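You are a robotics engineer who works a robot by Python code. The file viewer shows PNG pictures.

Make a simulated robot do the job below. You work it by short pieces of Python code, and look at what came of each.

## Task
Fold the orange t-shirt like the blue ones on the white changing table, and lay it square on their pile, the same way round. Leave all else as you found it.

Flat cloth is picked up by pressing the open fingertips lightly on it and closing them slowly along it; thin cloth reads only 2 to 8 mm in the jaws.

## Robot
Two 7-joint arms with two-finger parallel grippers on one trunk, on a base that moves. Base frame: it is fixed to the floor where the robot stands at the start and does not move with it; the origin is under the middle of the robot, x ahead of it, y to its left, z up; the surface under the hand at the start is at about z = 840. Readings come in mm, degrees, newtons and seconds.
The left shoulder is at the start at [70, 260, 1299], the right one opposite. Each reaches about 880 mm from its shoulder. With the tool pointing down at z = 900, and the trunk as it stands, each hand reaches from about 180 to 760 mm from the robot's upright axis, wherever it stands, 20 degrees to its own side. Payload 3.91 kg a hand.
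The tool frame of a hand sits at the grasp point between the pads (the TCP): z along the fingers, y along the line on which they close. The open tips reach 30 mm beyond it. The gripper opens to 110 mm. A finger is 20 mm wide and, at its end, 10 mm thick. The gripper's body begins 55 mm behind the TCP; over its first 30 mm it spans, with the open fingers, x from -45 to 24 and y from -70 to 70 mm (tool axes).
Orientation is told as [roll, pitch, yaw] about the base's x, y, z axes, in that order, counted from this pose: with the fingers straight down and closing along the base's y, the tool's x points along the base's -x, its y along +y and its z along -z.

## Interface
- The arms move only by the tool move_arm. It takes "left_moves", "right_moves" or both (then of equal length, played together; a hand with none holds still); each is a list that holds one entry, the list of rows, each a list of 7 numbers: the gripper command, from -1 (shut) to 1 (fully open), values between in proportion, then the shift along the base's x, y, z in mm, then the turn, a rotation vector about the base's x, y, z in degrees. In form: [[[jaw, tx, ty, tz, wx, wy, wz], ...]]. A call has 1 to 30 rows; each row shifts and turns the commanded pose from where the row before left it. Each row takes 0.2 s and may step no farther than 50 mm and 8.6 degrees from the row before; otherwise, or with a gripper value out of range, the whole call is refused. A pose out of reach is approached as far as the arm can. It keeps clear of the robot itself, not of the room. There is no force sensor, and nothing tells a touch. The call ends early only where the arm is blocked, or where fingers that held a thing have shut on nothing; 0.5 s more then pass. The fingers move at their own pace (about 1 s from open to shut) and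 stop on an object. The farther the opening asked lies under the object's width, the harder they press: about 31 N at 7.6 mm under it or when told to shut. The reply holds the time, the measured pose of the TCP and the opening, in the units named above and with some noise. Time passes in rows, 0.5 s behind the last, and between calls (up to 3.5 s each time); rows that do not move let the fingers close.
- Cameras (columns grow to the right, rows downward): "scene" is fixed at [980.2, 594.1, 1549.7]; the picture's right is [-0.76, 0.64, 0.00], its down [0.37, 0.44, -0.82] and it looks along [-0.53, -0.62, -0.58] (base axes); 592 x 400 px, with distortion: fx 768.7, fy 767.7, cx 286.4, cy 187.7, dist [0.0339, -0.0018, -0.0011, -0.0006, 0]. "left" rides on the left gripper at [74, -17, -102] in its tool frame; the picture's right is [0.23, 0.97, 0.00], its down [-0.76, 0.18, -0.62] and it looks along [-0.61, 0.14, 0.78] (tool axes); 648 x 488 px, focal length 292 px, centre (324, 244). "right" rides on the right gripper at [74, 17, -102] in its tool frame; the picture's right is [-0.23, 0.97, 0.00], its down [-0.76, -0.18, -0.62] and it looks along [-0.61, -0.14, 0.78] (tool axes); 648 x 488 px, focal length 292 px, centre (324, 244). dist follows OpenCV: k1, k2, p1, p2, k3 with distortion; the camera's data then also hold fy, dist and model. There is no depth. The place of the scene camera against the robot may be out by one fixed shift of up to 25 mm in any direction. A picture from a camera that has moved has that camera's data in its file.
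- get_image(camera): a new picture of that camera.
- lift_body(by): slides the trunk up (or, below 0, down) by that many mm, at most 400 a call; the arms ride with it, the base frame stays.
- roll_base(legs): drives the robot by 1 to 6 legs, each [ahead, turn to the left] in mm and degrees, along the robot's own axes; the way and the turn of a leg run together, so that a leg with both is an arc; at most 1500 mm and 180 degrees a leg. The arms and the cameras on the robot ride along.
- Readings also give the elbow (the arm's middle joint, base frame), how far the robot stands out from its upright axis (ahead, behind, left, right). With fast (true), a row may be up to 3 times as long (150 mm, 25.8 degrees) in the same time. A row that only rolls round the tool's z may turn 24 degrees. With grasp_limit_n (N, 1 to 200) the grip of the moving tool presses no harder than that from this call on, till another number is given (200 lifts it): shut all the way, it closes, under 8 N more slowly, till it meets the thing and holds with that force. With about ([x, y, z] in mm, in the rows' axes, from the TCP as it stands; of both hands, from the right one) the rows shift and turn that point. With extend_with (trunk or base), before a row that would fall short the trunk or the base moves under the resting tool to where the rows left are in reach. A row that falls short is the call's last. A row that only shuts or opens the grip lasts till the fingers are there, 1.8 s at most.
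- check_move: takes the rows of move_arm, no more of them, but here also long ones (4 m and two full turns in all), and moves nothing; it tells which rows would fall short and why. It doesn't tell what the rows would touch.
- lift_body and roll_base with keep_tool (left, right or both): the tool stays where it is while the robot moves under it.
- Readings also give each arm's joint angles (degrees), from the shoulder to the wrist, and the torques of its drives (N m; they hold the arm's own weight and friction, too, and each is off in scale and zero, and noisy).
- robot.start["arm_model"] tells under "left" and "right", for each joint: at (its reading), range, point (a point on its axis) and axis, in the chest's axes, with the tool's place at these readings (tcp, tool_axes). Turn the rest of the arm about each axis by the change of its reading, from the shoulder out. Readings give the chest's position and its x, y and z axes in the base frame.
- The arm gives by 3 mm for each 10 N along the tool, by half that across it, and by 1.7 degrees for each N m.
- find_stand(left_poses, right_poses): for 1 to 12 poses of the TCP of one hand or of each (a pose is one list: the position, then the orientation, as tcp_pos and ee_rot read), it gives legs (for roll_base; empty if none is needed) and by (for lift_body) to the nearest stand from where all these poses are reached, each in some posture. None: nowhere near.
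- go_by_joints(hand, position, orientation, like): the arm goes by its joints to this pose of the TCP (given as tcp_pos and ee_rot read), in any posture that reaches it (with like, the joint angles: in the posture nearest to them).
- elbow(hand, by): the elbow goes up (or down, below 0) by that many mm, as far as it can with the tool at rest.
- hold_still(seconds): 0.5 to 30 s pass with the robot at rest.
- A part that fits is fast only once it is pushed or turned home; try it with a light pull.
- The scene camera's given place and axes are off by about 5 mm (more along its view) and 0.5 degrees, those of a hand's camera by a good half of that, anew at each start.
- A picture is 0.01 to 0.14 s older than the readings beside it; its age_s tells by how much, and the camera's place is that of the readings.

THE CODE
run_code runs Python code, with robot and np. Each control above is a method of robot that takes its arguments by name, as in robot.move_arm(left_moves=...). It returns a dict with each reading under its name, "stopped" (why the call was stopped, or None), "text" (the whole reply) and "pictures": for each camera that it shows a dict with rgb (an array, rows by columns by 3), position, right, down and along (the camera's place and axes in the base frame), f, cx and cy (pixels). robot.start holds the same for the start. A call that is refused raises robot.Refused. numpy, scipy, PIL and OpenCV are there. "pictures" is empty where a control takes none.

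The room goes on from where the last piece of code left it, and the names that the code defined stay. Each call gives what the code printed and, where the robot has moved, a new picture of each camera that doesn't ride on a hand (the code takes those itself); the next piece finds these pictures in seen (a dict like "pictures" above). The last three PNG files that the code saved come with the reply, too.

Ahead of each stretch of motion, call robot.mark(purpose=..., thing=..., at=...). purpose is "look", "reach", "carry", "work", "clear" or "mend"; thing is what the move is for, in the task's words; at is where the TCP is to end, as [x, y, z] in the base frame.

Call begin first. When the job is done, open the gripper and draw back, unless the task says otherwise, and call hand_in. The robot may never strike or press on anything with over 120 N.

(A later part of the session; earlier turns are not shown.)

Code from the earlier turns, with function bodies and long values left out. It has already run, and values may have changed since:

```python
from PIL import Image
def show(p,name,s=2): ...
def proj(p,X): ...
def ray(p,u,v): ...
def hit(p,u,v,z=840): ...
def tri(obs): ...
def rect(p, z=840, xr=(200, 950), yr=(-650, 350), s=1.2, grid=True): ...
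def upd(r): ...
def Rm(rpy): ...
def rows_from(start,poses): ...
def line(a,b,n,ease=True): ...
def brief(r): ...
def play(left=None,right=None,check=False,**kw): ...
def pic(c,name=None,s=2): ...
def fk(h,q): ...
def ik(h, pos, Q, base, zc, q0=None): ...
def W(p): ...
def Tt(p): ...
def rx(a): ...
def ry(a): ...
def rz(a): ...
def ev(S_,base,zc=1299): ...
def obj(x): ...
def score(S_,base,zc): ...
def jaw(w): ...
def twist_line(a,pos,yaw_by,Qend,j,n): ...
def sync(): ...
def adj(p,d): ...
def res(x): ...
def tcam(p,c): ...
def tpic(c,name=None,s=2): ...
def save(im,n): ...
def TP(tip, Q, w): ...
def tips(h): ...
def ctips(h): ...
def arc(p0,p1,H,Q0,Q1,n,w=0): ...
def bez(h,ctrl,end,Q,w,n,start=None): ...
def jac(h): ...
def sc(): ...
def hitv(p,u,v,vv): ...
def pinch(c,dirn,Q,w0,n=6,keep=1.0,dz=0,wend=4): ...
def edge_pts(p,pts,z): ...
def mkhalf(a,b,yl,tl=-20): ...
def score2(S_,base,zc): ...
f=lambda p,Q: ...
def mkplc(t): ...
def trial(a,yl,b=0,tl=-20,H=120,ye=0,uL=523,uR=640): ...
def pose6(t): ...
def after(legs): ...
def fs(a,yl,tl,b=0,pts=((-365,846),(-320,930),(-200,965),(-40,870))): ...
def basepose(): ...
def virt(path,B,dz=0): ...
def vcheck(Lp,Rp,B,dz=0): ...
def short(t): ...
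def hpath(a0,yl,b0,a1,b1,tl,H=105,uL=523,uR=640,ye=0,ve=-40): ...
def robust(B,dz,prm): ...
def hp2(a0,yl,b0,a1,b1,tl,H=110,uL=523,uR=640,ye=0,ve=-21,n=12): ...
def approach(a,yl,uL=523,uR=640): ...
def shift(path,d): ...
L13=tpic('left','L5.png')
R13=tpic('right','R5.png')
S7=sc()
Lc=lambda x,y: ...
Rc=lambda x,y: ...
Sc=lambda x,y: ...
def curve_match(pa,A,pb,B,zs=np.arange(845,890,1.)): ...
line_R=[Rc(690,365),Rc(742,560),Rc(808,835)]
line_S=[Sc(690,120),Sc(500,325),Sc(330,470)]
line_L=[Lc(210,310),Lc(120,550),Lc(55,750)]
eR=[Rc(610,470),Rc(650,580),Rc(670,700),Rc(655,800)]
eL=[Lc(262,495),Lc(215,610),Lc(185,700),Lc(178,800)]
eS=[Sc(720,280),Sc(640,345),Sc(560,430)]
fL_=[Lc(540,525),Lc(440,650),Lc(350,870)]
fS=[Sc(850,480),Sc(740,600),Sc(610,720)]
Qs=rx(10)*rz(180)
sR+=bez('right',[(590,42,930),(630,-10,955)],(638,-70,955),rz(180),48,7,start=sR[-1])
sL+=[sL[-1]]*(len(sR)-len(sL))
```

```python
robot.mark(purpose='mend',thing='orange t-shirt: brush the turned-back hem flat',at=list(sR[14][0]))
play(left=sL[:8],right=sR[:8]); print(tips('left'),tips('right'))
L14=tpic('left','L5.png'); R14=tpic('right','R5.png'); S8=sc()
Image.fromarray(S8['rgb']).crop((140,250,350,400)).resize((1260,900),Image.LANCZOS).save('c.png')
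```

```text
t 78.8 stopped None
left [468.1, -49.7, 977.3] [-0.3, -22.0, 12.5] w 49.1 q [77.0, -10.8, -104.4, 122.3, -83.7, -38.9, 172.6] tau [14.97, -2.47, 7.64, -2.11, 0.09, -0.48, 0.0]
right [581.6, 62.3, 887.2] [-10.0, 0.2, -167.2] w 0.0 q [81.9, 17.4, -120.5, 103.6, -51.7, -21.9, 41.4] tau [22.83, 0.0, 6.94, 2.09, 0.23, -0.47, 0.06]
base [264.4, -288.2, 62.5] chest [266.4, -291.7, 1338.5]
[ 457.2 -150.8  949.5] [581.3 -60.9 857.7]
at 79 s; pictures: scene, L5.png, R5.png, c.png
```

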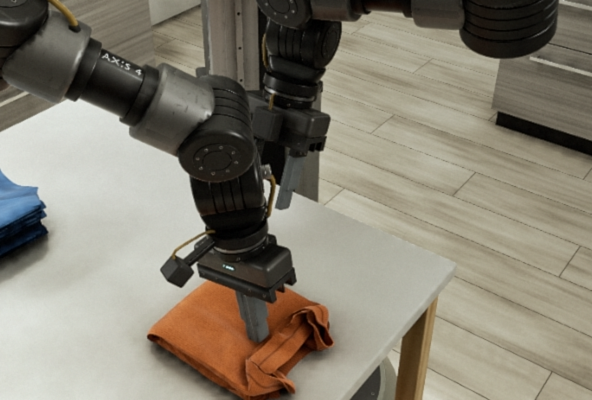

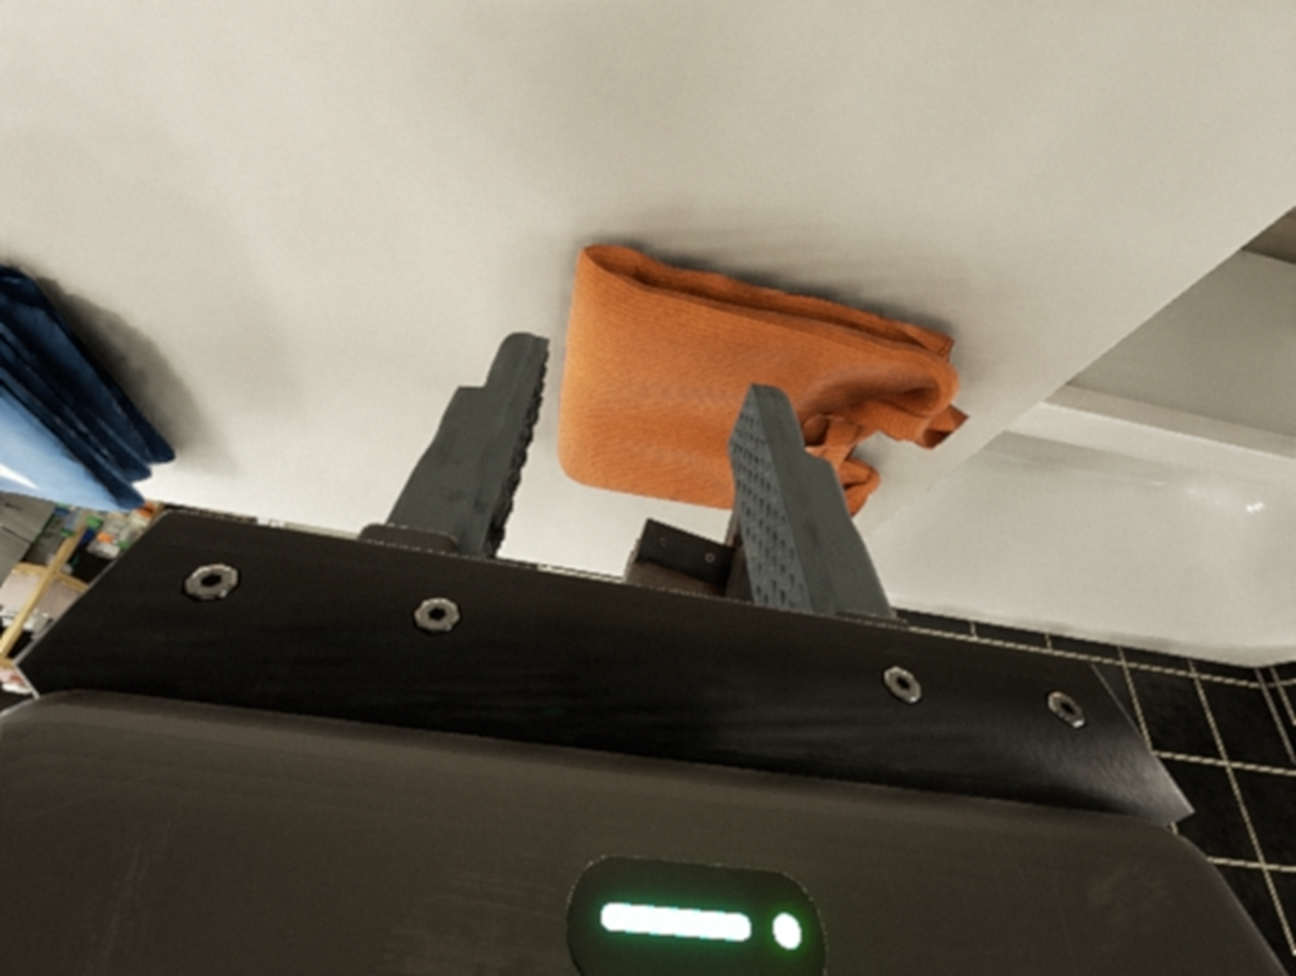

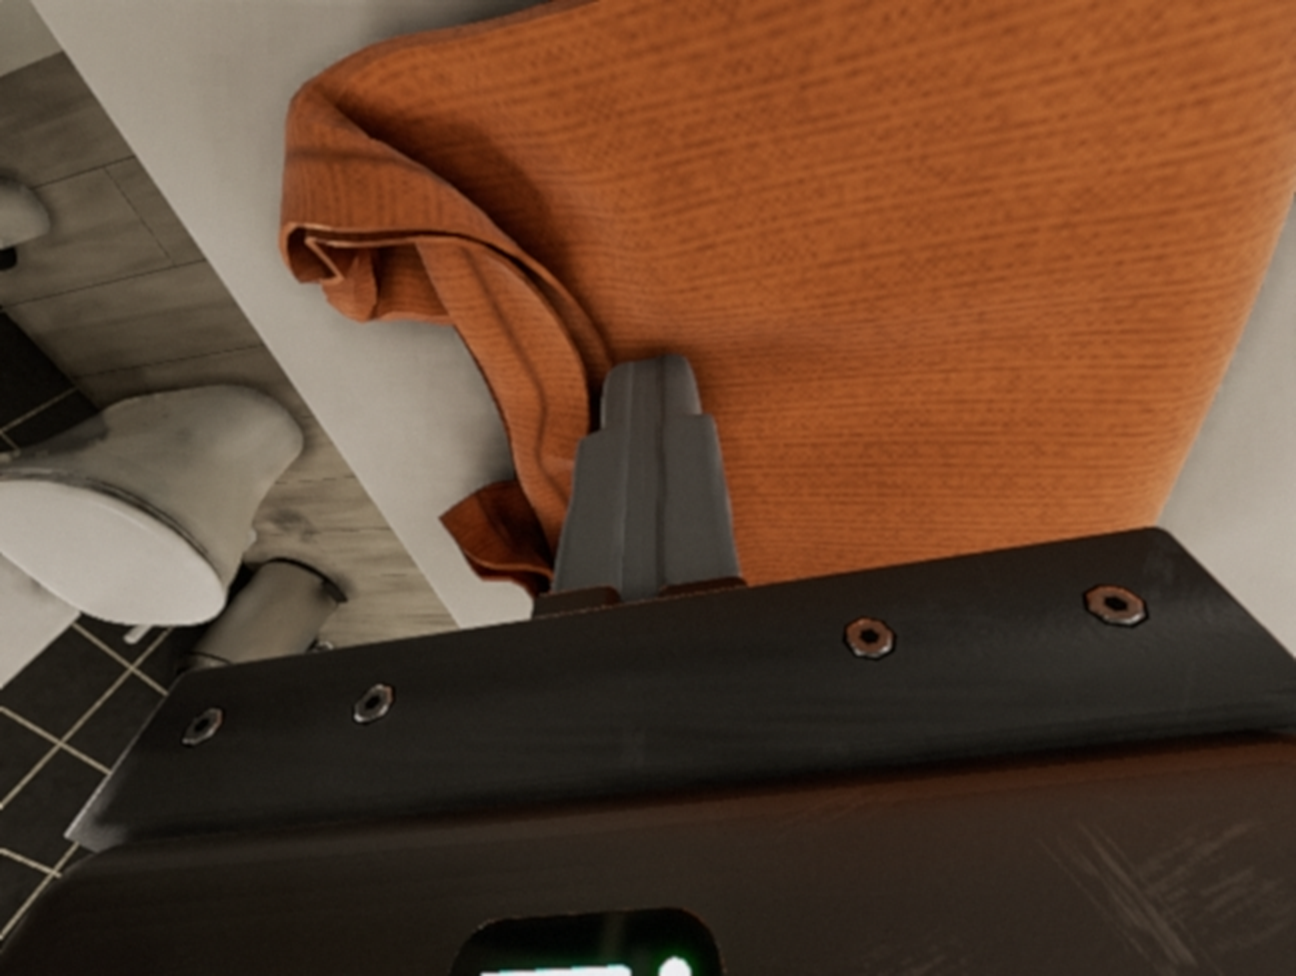

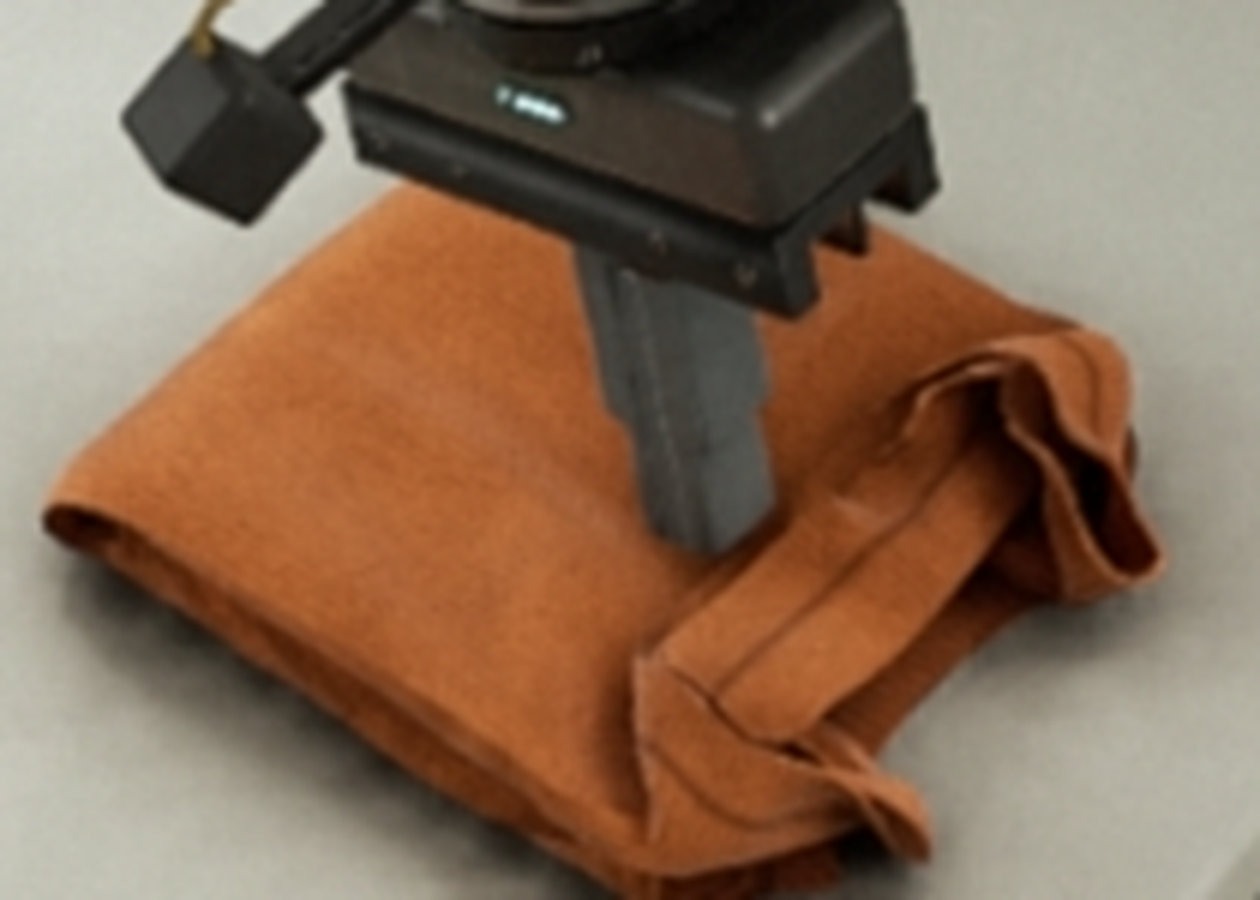

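```python
Image.fromarray(R14['rgb']).crop((230,100,370,240)).resize((1120,1120),Image.LANCZOS).save('a.png')
Image.fromarray(S8['rgb']).crop((235,300,315,375)).resize((1120,1050),Image.LANCZOS).save('c.png')
for z in (850,854,858,862,866):
    print(z,'R14',[hit(R14,u/2-.5,v/2-.5,z)[:2].round(1).tolist() for u,v in((580,303),(598,330),(611,358))],'S',[hit(S8,x/6+140-.5,y/6+250-.5,z)[:2].round(1).tolist() for x,y in((690,590),(735,555),(790,505))],'L13',[hit(*Lc(x,y),z)[:2].round(1).tolist() for x,y in((185,700),(178,760))])
print(R14['position'])
```

```text
850 R14 [[603.7, -46.2], [596.1, -48.7], [588.1, -49.9]] S [[593.0, -56.4], [580.2, -55.1], [562.7, -54.8]] L13 [[604.1, -48.0], [617.0, -45.4]]
854 R14 [[605.1, -47.8], [597.8, -50.3], [590.0, -51.5]] S [[595.8, -54.0], [583.1, -52.7], [565.7, -52.3]] L13 [[600.4, -48.9], [613.1, -46.3]]
858 R14 [[606.6, -49.5], [599.5, -51.8], [592.0, -53.0]] S [[598.6, -51.5], [586.0, -50.3], [568.7, -49.9]] L13 [[596.7, -49.8], [609.2, -47.3]]
862 R14 [[608.1, -51.1], [601.2, -53.3], [593.9, -54.5]] S [[601.4, -49.1], [588.9, -47.8], [571.7, -47.5]] L13 [[593.0, -50.7], [605.2, -48.2]]
866 R14 [[609.6, -52.7], [603.0, -54.9], [595.9, -56.0]] S [[604.2, -46.7], [591.7, -45.4], [574.7, -45.1]] L13 [[589.3, -51.6], [601.3, -49.2]]
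[ 652.7929818  -100.02264394  982.90371427]
at 79 s; pictures: a.png, c.png
```

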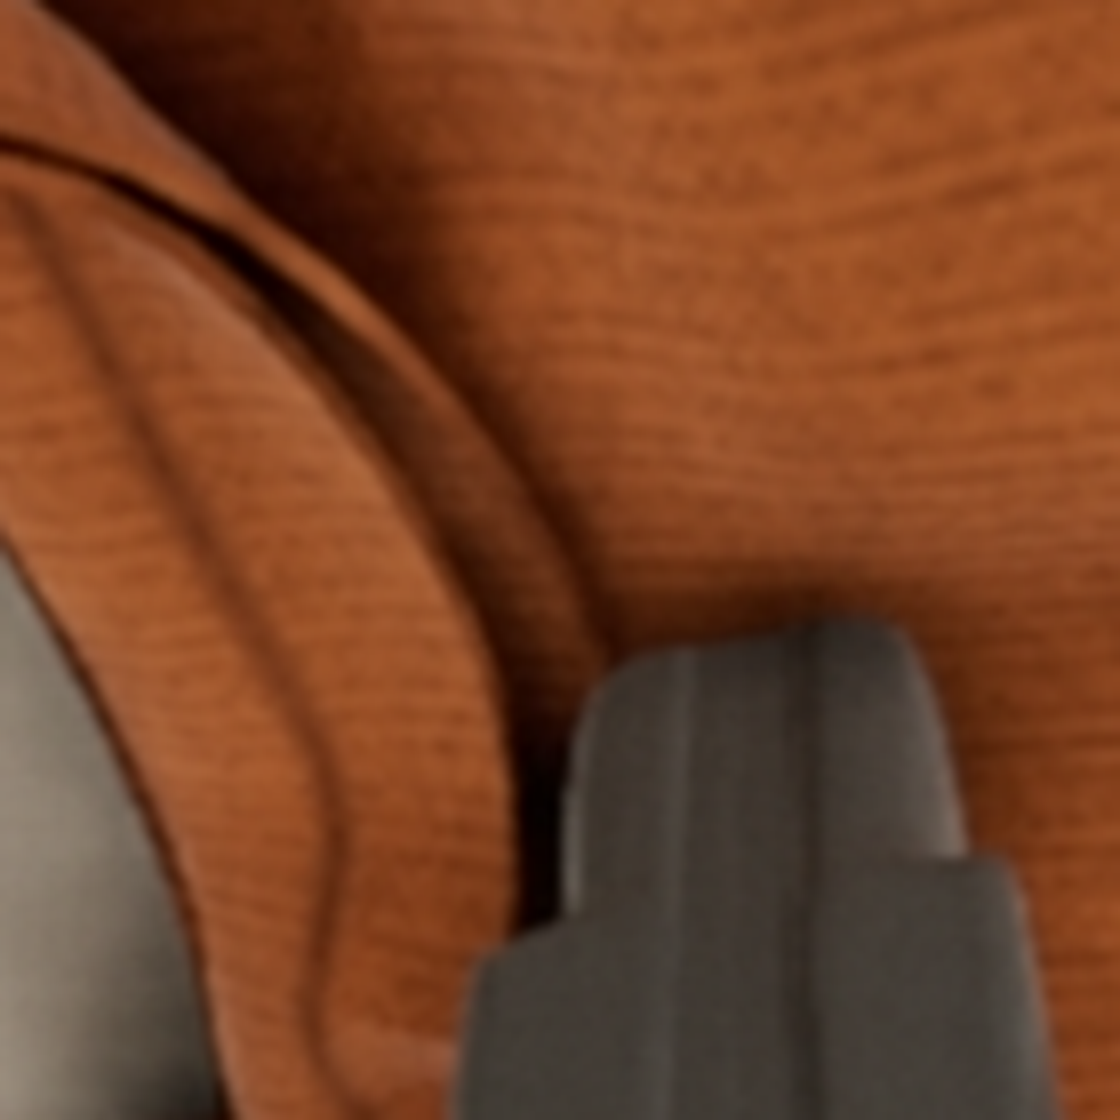

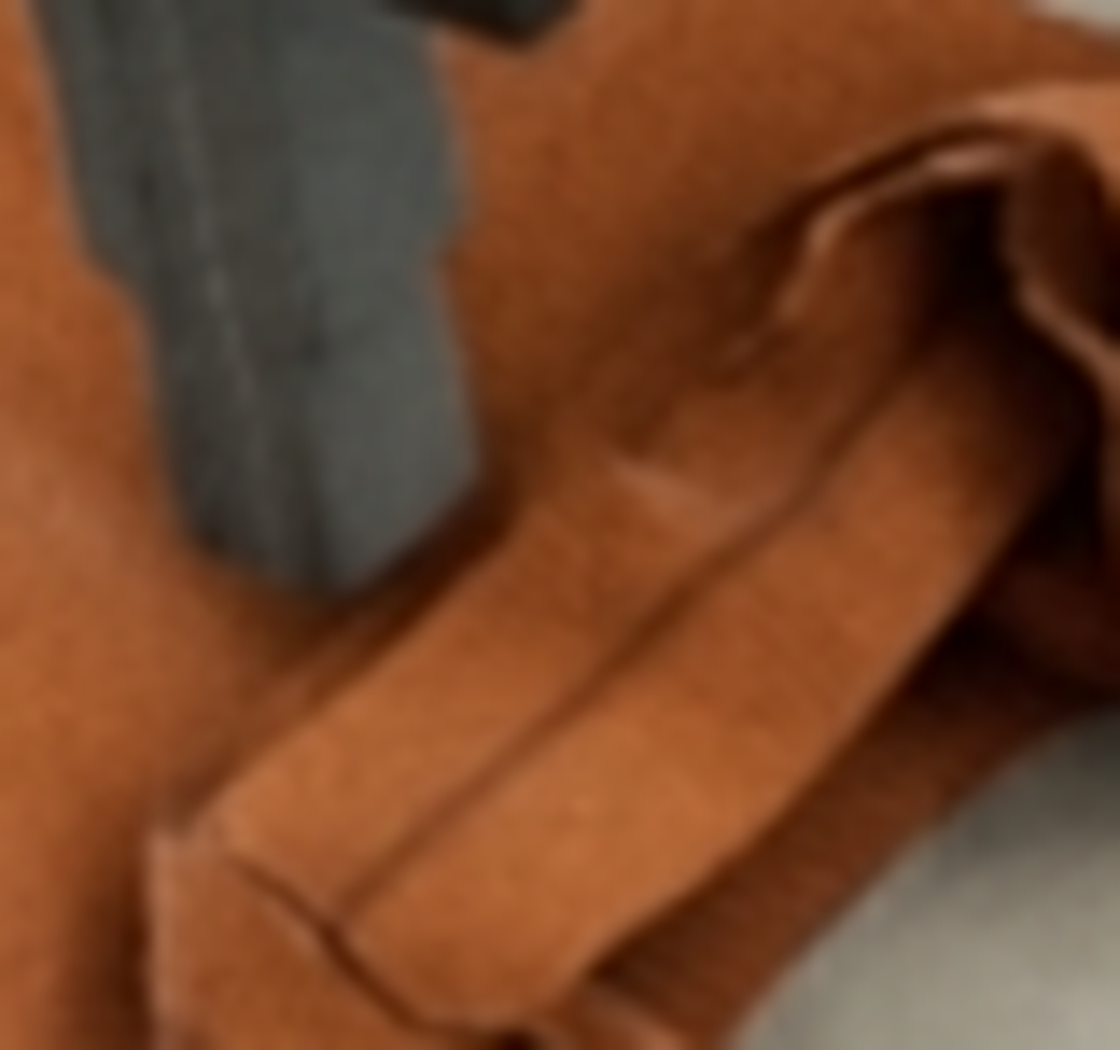

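```python
sR=[TP(p,Qs,0) for p in [(579,-64,853),(579,-57,852),(579,-50,853),(579,-42,857),(579,-33,863),(579,-21,867),(579,-8,866),(579,5,861),(579,17,856),(579,29,854),(580,39,862)]]
sR+=bez('right',[(590,44,930),(630,-10,955)],(638,-70,955),rz(180),48,7,start=sR[-1])
play(right=sR); print(tips('right'))
L14=tpic('left','L5.png'); R14=tpic('right','R5.png'); S8=sc()
Image.fromarray(S8['rgb']).crop((140,250,350,400)).resize((1260,900),Image.LANCZOS).save('c.png')
```

```text
t 82.9 stopped None
left [468.4, -49.8, 977.3] [-0.3, -22.0, 12.5] w 49.1 q [77.1, -10.8, -104.3, 122.3, -83.7, -38.8, 172.7] tau [14.83, -3.08, 6.79, -1.25, 0.05, -0.51, -0.02]
right [639.8, 69.5, 984.8] [0.0, 0.0, -167.3] w 47.0 q [94.6, 20.4, -116.8, 102.9, -64.6, -1.2, 41.0] tau [23.56, -0.86, 7.0, 0.04, -0.12, -0.12, 0.0]
base [264.4, -288.2, 62.5] chest [266.8, -291.9, 1337.8]
[639.6 -71.7 954.8]
at 83 s; pictures: scene, L5.png, R5.png, c.png
```

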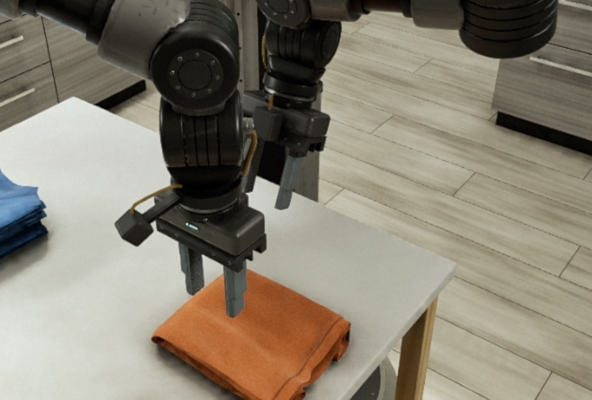

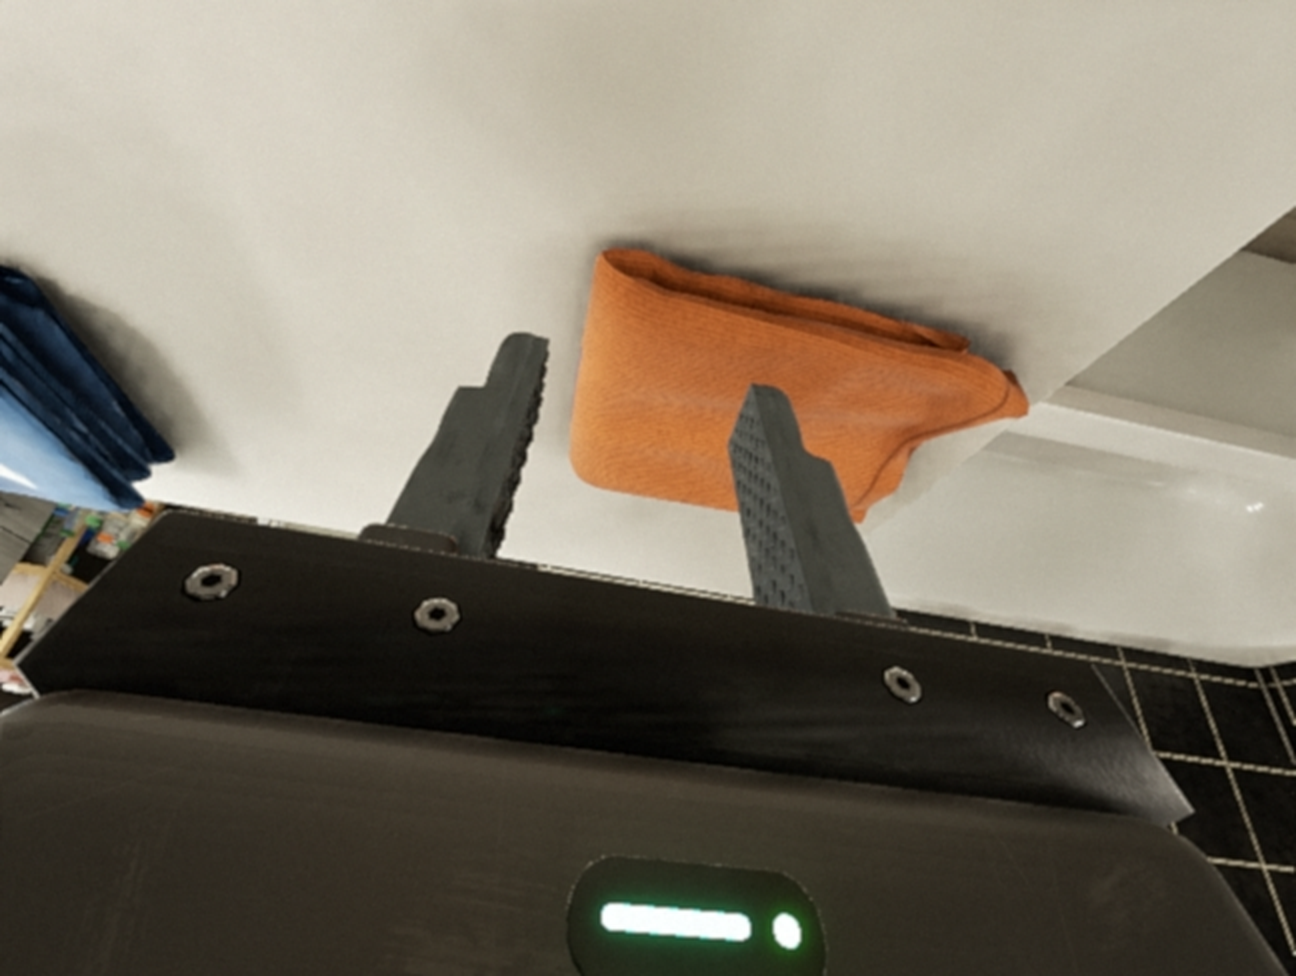

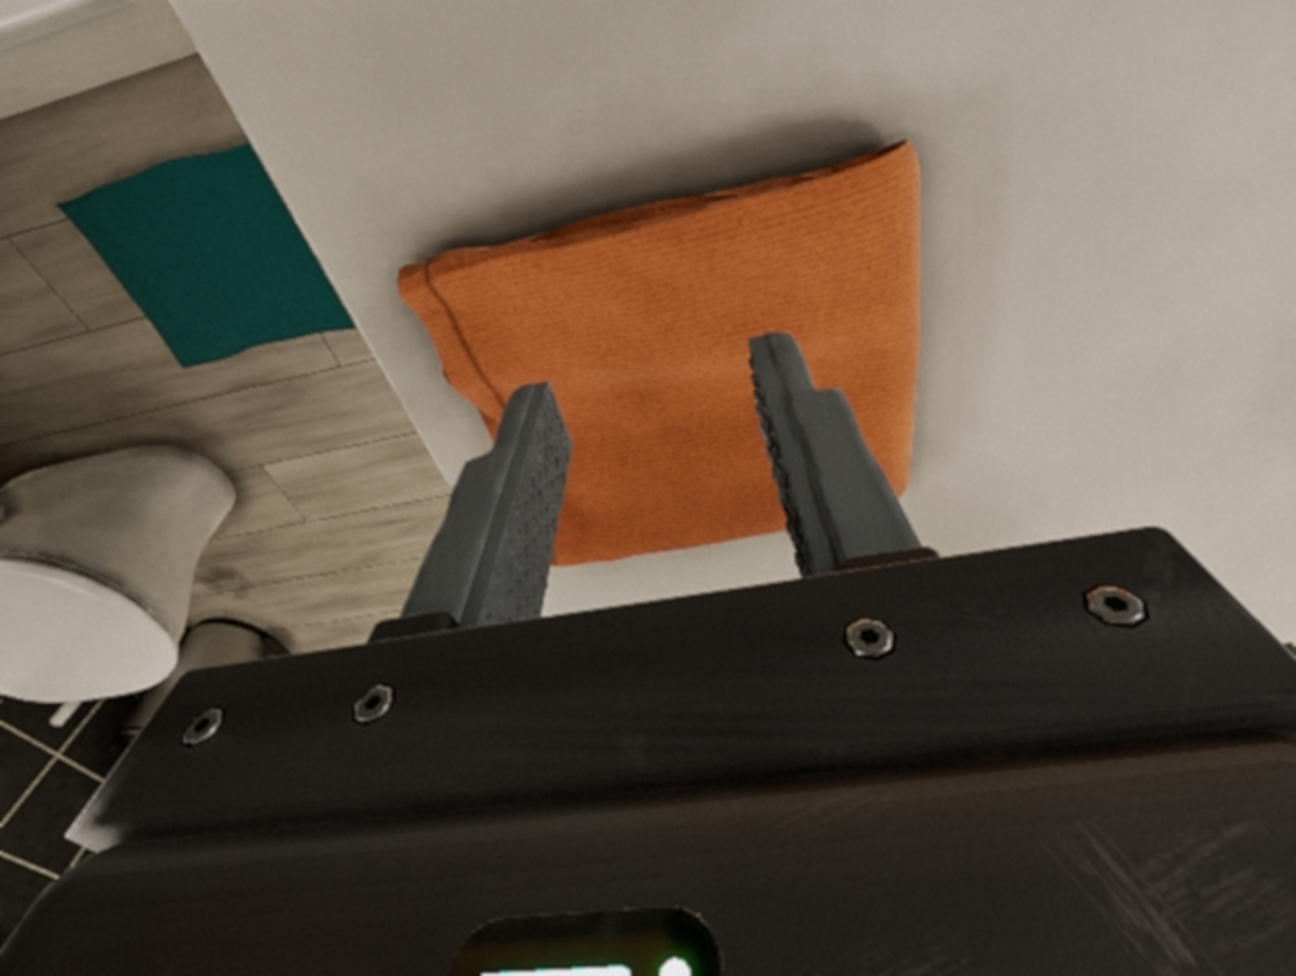

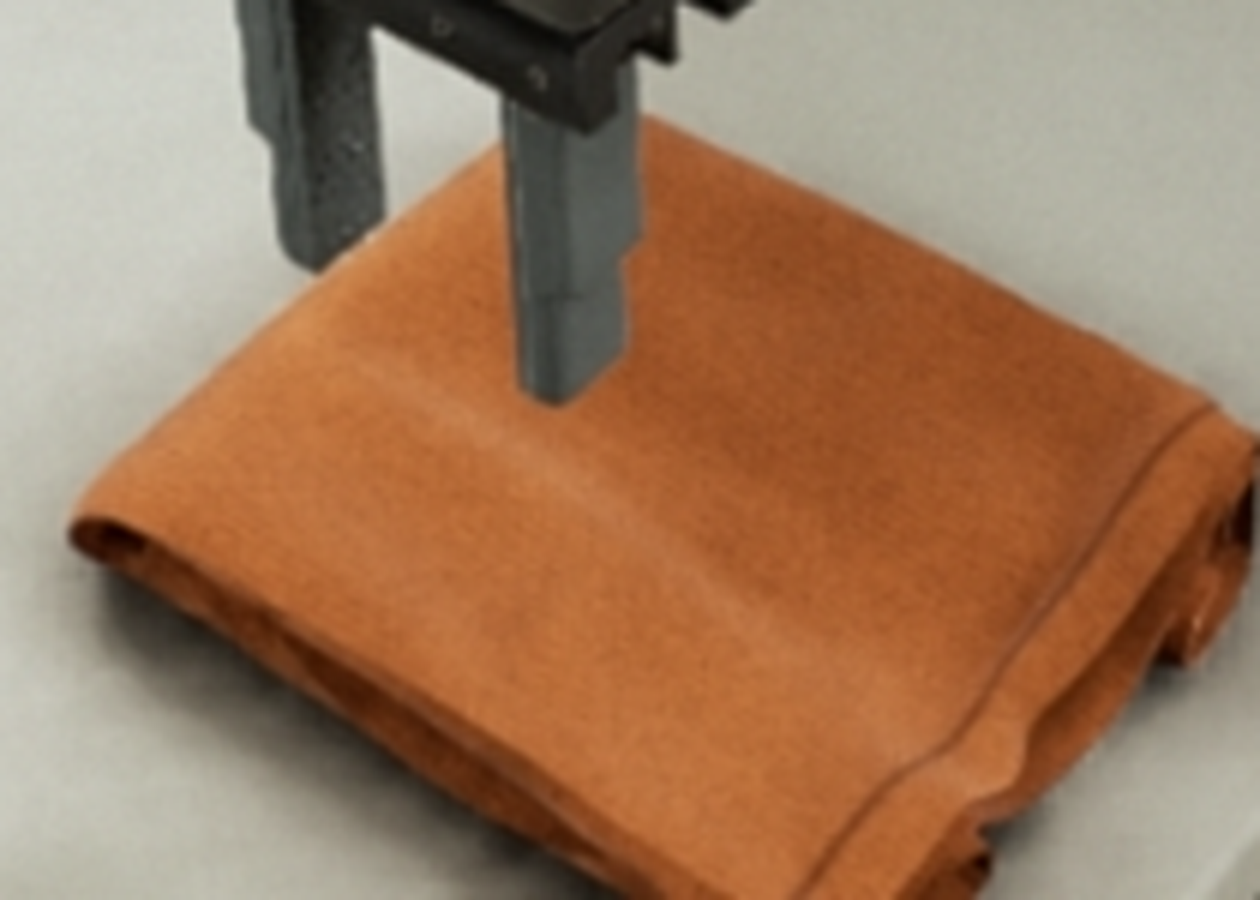

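```python
save(np.hstack([rect(p,z=858,xr=(470,700),yr=(-200,60),s=2) for p in (L14,R14,S8)]),'a.png')
print('far fold corner',tri([(S8,72/6+140-.5,532/6+250-.5),(R14,908/2-.5,141/2-.5)]))
print('near shoulder', hit(L14,969/2-.5,342/2-.5,848), 'before',hit(L13,895/2-.5,115/2-.5,848))
print('near hem corner',tri([(S8,350-.5,323-.5),(L14,1028/2-.5,408/2-.5)]))
show(S8,'b.png')
```

```text
far fold corner (array([ 657.63733557, -165.6307668 ,  851.5700656 ]), [array([-0.5, -0. ]), array([-0.7,  0.9])])
near shoulder [502.11979572  -3.22349552 848.        ] before [502.08938159 -10.22485968 848.        ]
near hem corner (array([508.34270426,  23.90984332, 873.58832319]), [array([ 0.8, -0.2]), array([-1.2,  0.1])])
at 83 s; pictures: a.png, b.png
```

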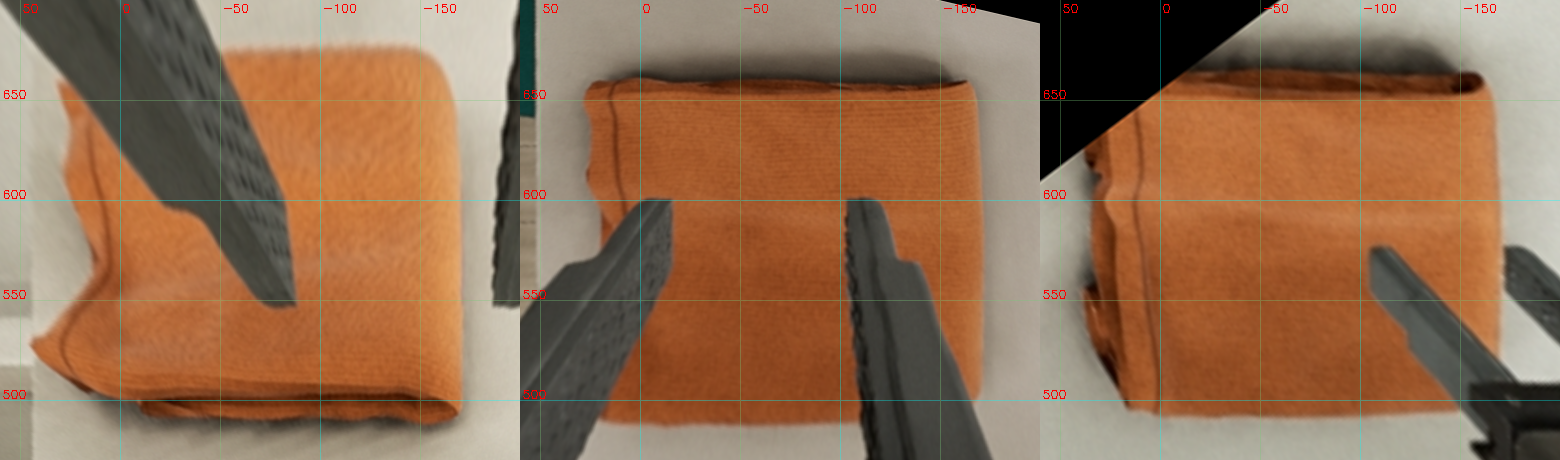

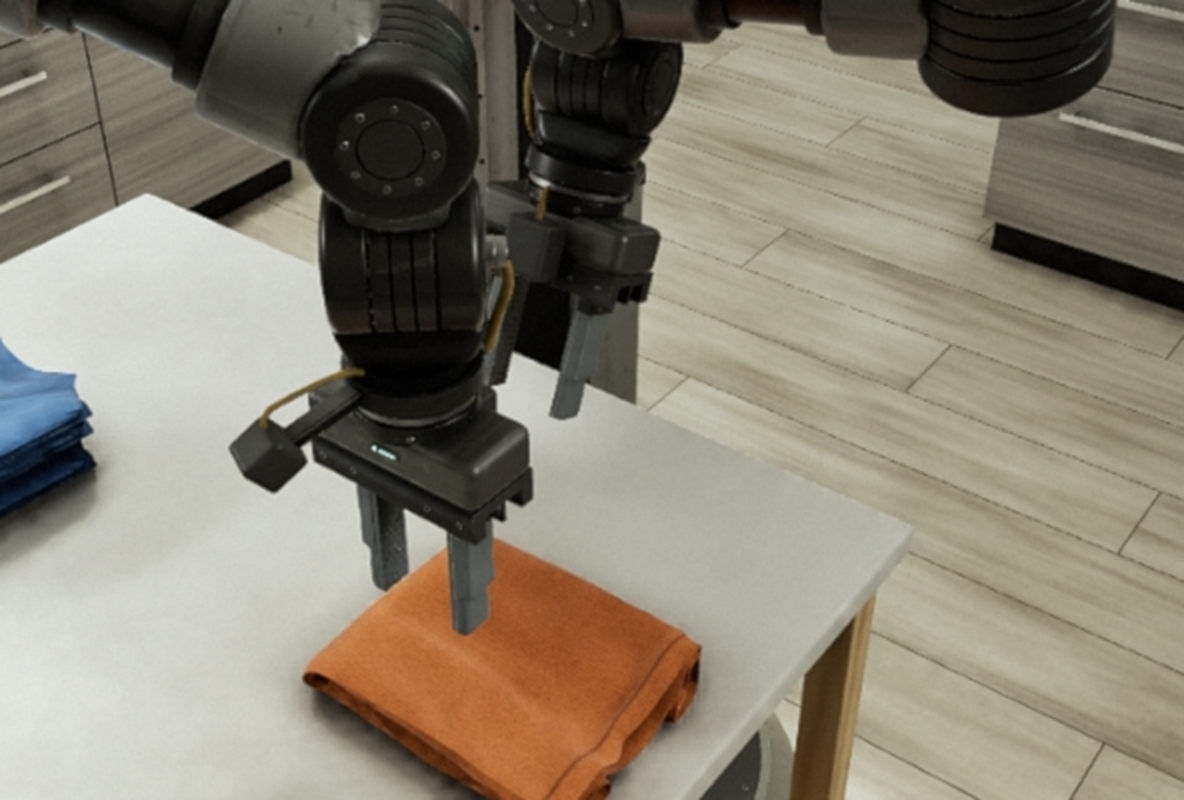

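```python
def plan_pick(a=20,yl=0,tl=6,vtop=-110,ztop=1105):
    Ql=rx(tl)*rz(yl)*ry(-a); Qr=rx(tl)*rz(180)
    aL=bez('left',[(515,-156,940)],(523,-156,878),Ql,34,5); aR=bez('right',[(638,-150,945)],(638,-154,875),Qr,34,5)
    dL=[TP((523,-156,z),Ql,34) for z in (862,852,848.1)]; dR=[TP((638,-154,z),Qr,34) for z in (859,849.5,845.7)]
    pL=pinch((523,-156,848.1),rz(yl).apply([0,1,0]),Ql,34,n=5,dz=1.5,wend=11); pR=pinch((638,-154,845.7),(0,1,0),Qr,34,n=5,dz=1.5,wend=11)
    uL=bez('left',[(523,-135,900),(523,vtop,980)],(523,vtop,ztop+2),rz(-8)*ry(-a),0,10,start=pL[-1]); uR=bez('right',[(638,-133,898),(638,vtop+2,978)],(638,vtop+2,ztop),rz(172),0,10,start=pR[-1])
    return aL,aR,dL,dR,pL,pR,uL,uR
for a,yl in((20,0),(16,0),(24,0)):
    aL,aR,dL,dR,pL,pR,uL,uR=plan_pick(a,yl); play(left=aL+dL+pL+uL,right=aR+dR+pR+uR,check=True)
```

```text
every row is in reach
every row is in reach
every row is in reach
at 83 s; pictures: scene
```

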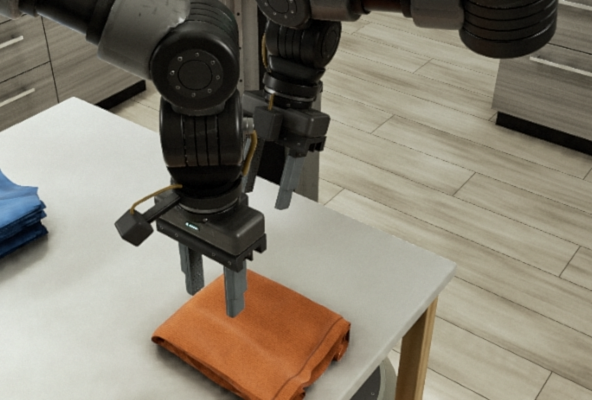

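```python
aL,aR,dL,dR,pL,pR,uL,uR=plan_pick(16,0)
robot.mark(purpose='reach',thing='orange t-shirt, its fold',at=list(dL[-1][0]))
play(left=aL,right=aR); print(tips('left'),tips('right'))
L15=tpic('left','L5.png'); R15=tpic('right','R5.png')
save(np.hstack([rect(p,z=853,xr=(470,700),yr=(-210,-90),s=4) for p in (L15,R15)]),'a.png')
print(L15['position'],R15['position'])
```

```text
t 84.4 stopped None
left [538.1, -43.4, 907.3] [6.4, -16.1, 10.7] w 33.7 q [75.7, -20.8, -114.3, 94.3, -70.5, -32.0, 154.2] tau [14.36, -4.3, 7.31, -2.36, 0.09, -0.42, -0.1]
right [658.0, -15.1, 904.4] [-5.9, 0.1, -167.3] w 34.0 q [83.8, 32.6, -120.9, 114.4, -55.1, -22.0, 36.3] tau [20.97, 1.26, 6.92, 2.67, 0.02, -0.17, -0.05]
base [264.4, -288.2, 62.5] chest [266.3, -291.2, 1338.4]
[ 524.  -156.7  878.7] [ 638.9 -155.2  874.6]
[ 416.28003739 -182.78543307  984.97448227] [ 710.186122   -184.93408736 1002.10599515]
at 84 s; pictures: scene, L5.png, R5.png, a.png
```

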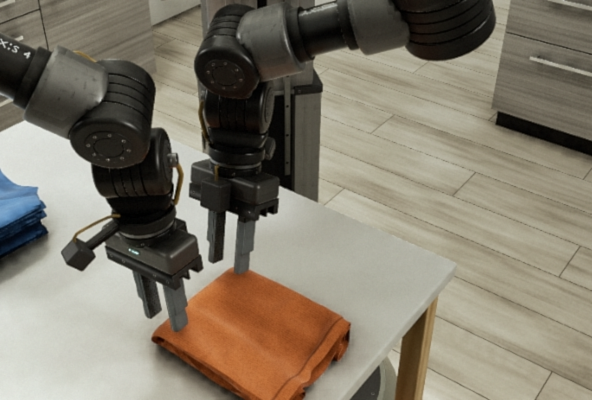

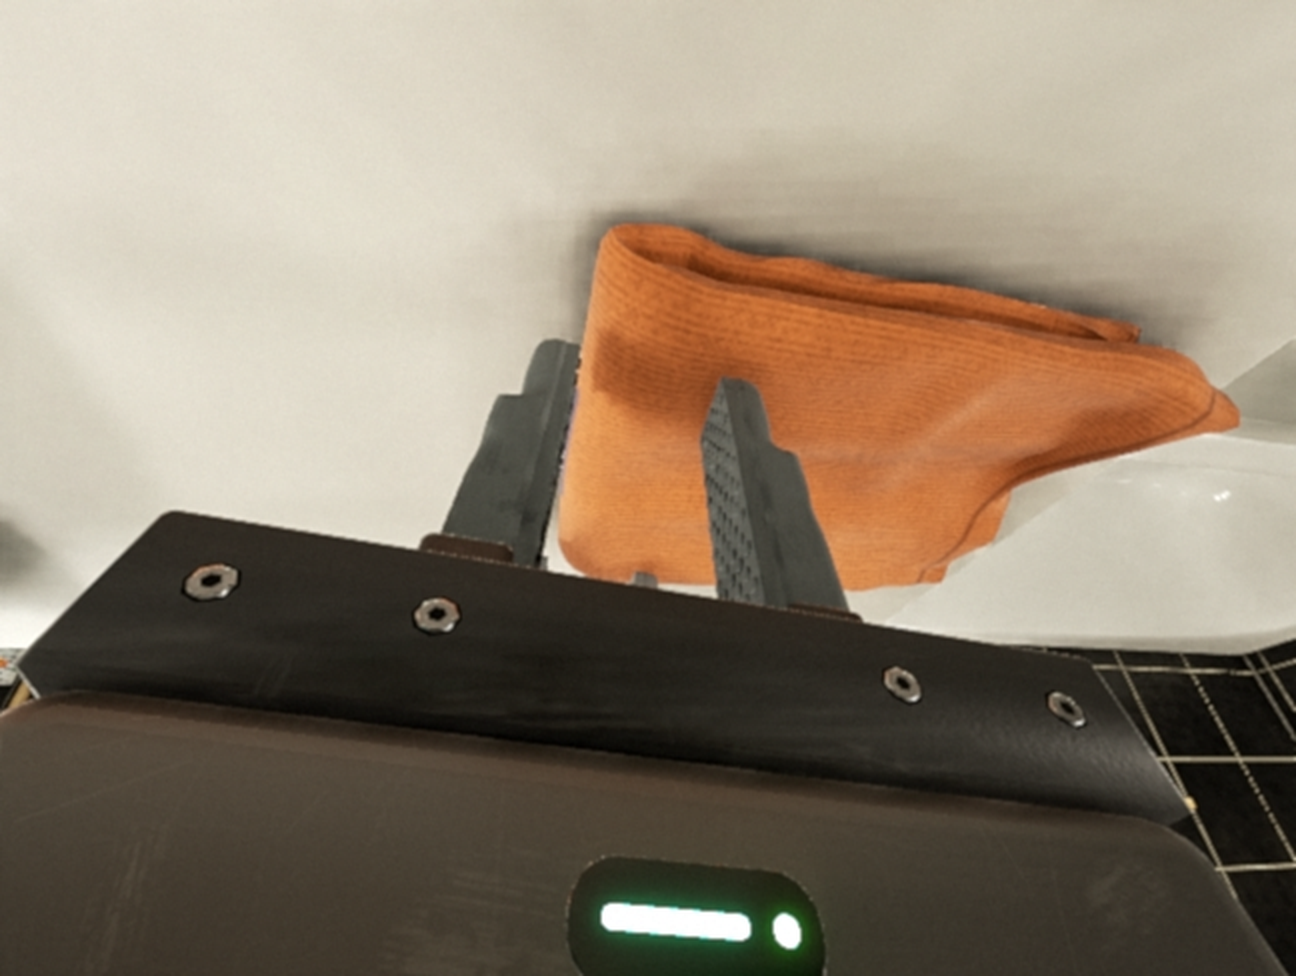

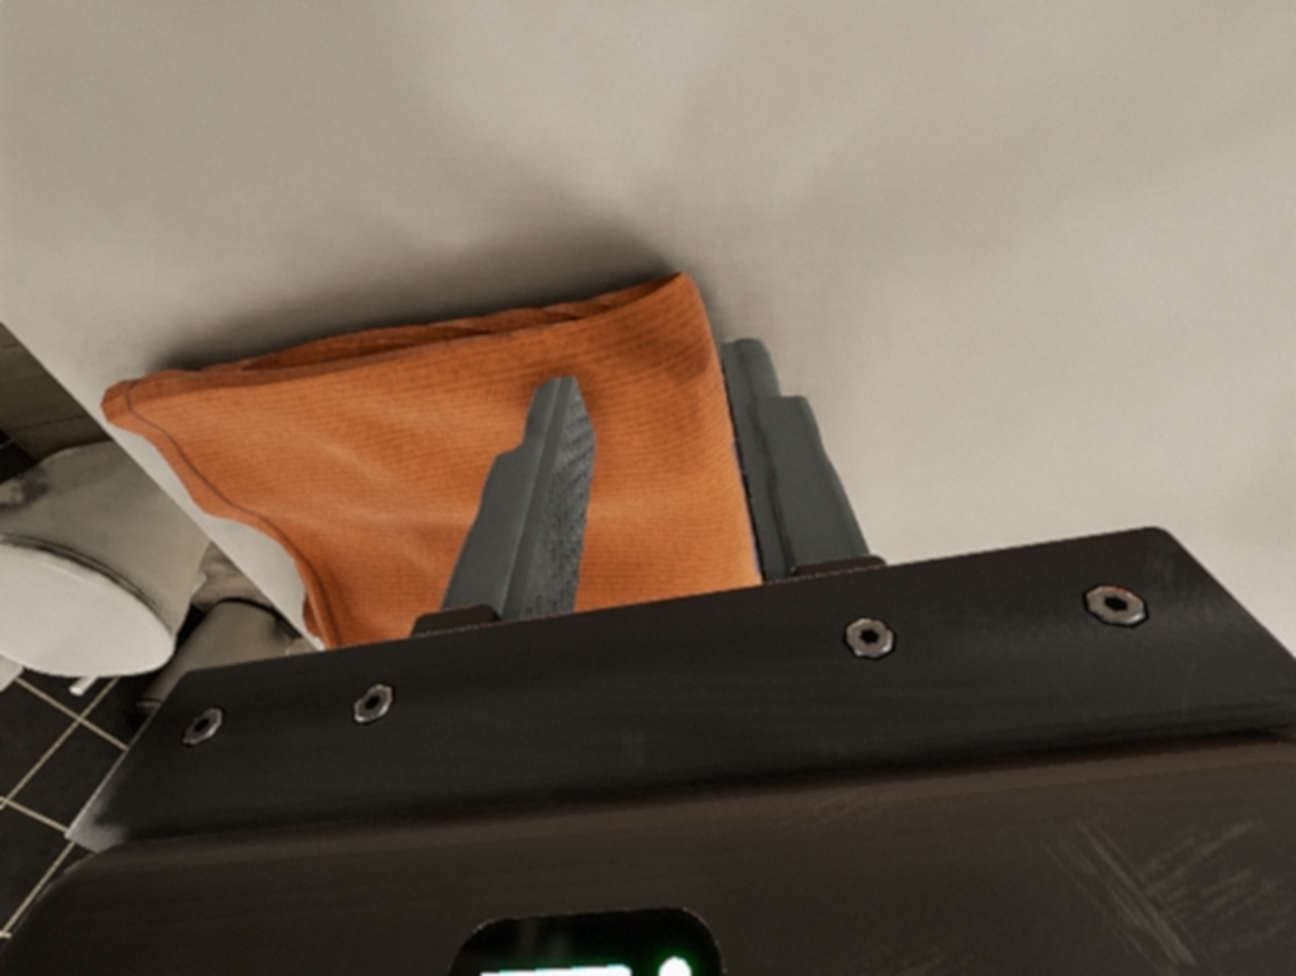

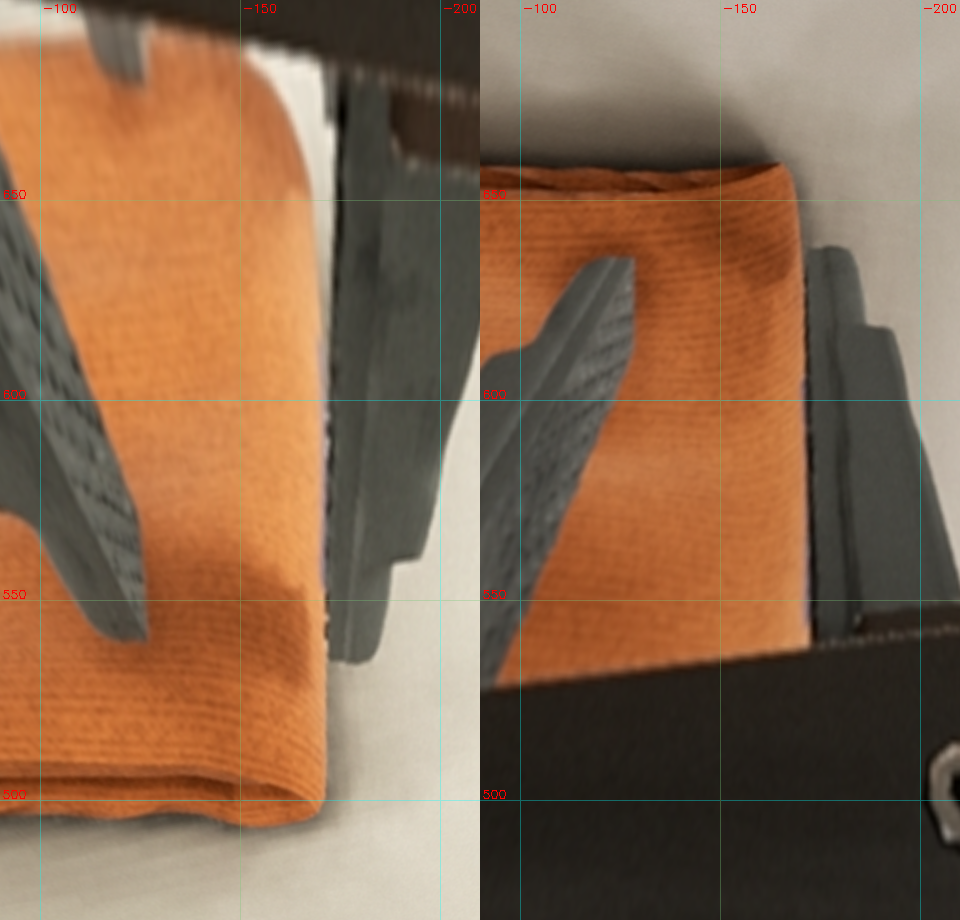

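```python
Ql=rx(6)*ry(-16); Qr=rx(6)*rz(180)
dL=[TP((521.5,-157,z),Ql,34) for z in (863,852,847.6)]; dR=[TP((635.5,-155.5,z),Qr,34) for z in (860,850,845.7)]
play(left=dL,right=dR); print(tips('left'),tips('right'))
L15=tpic('left','L5.png'); R15=tpic('right','R5.png')
```

```text
t 85.6 stopped None
left [536.7, -44.7, 877.8] [6.5, -16.1, 10.7] w 33.7 q [70.4, -19.7, -114.6, 90.3, -69.4, -35.6, 148.9] tau [13.04, -5.25, 6.54, -1.12, 0.01, -0.23, 0.09]
right [656.1, -17.0, 876.9] [-6.1, 0.1, -167.3] w 34.2 q [80.2, 32.1, -121.4, 111.1, -52.4, -23.9, 33.2] tau [17.83, 0.24, 5.56, 2.21, 0.04, -0.18, 0.04]
base [264.4, -288.2, 62.5] chest [266.0, -292.1, 1337.6]
[ 522.4 -157.6  849.2] [ 636.6 -156.5  847.1]
at 86 s; pictures: scene, L5.png, R5.png
```

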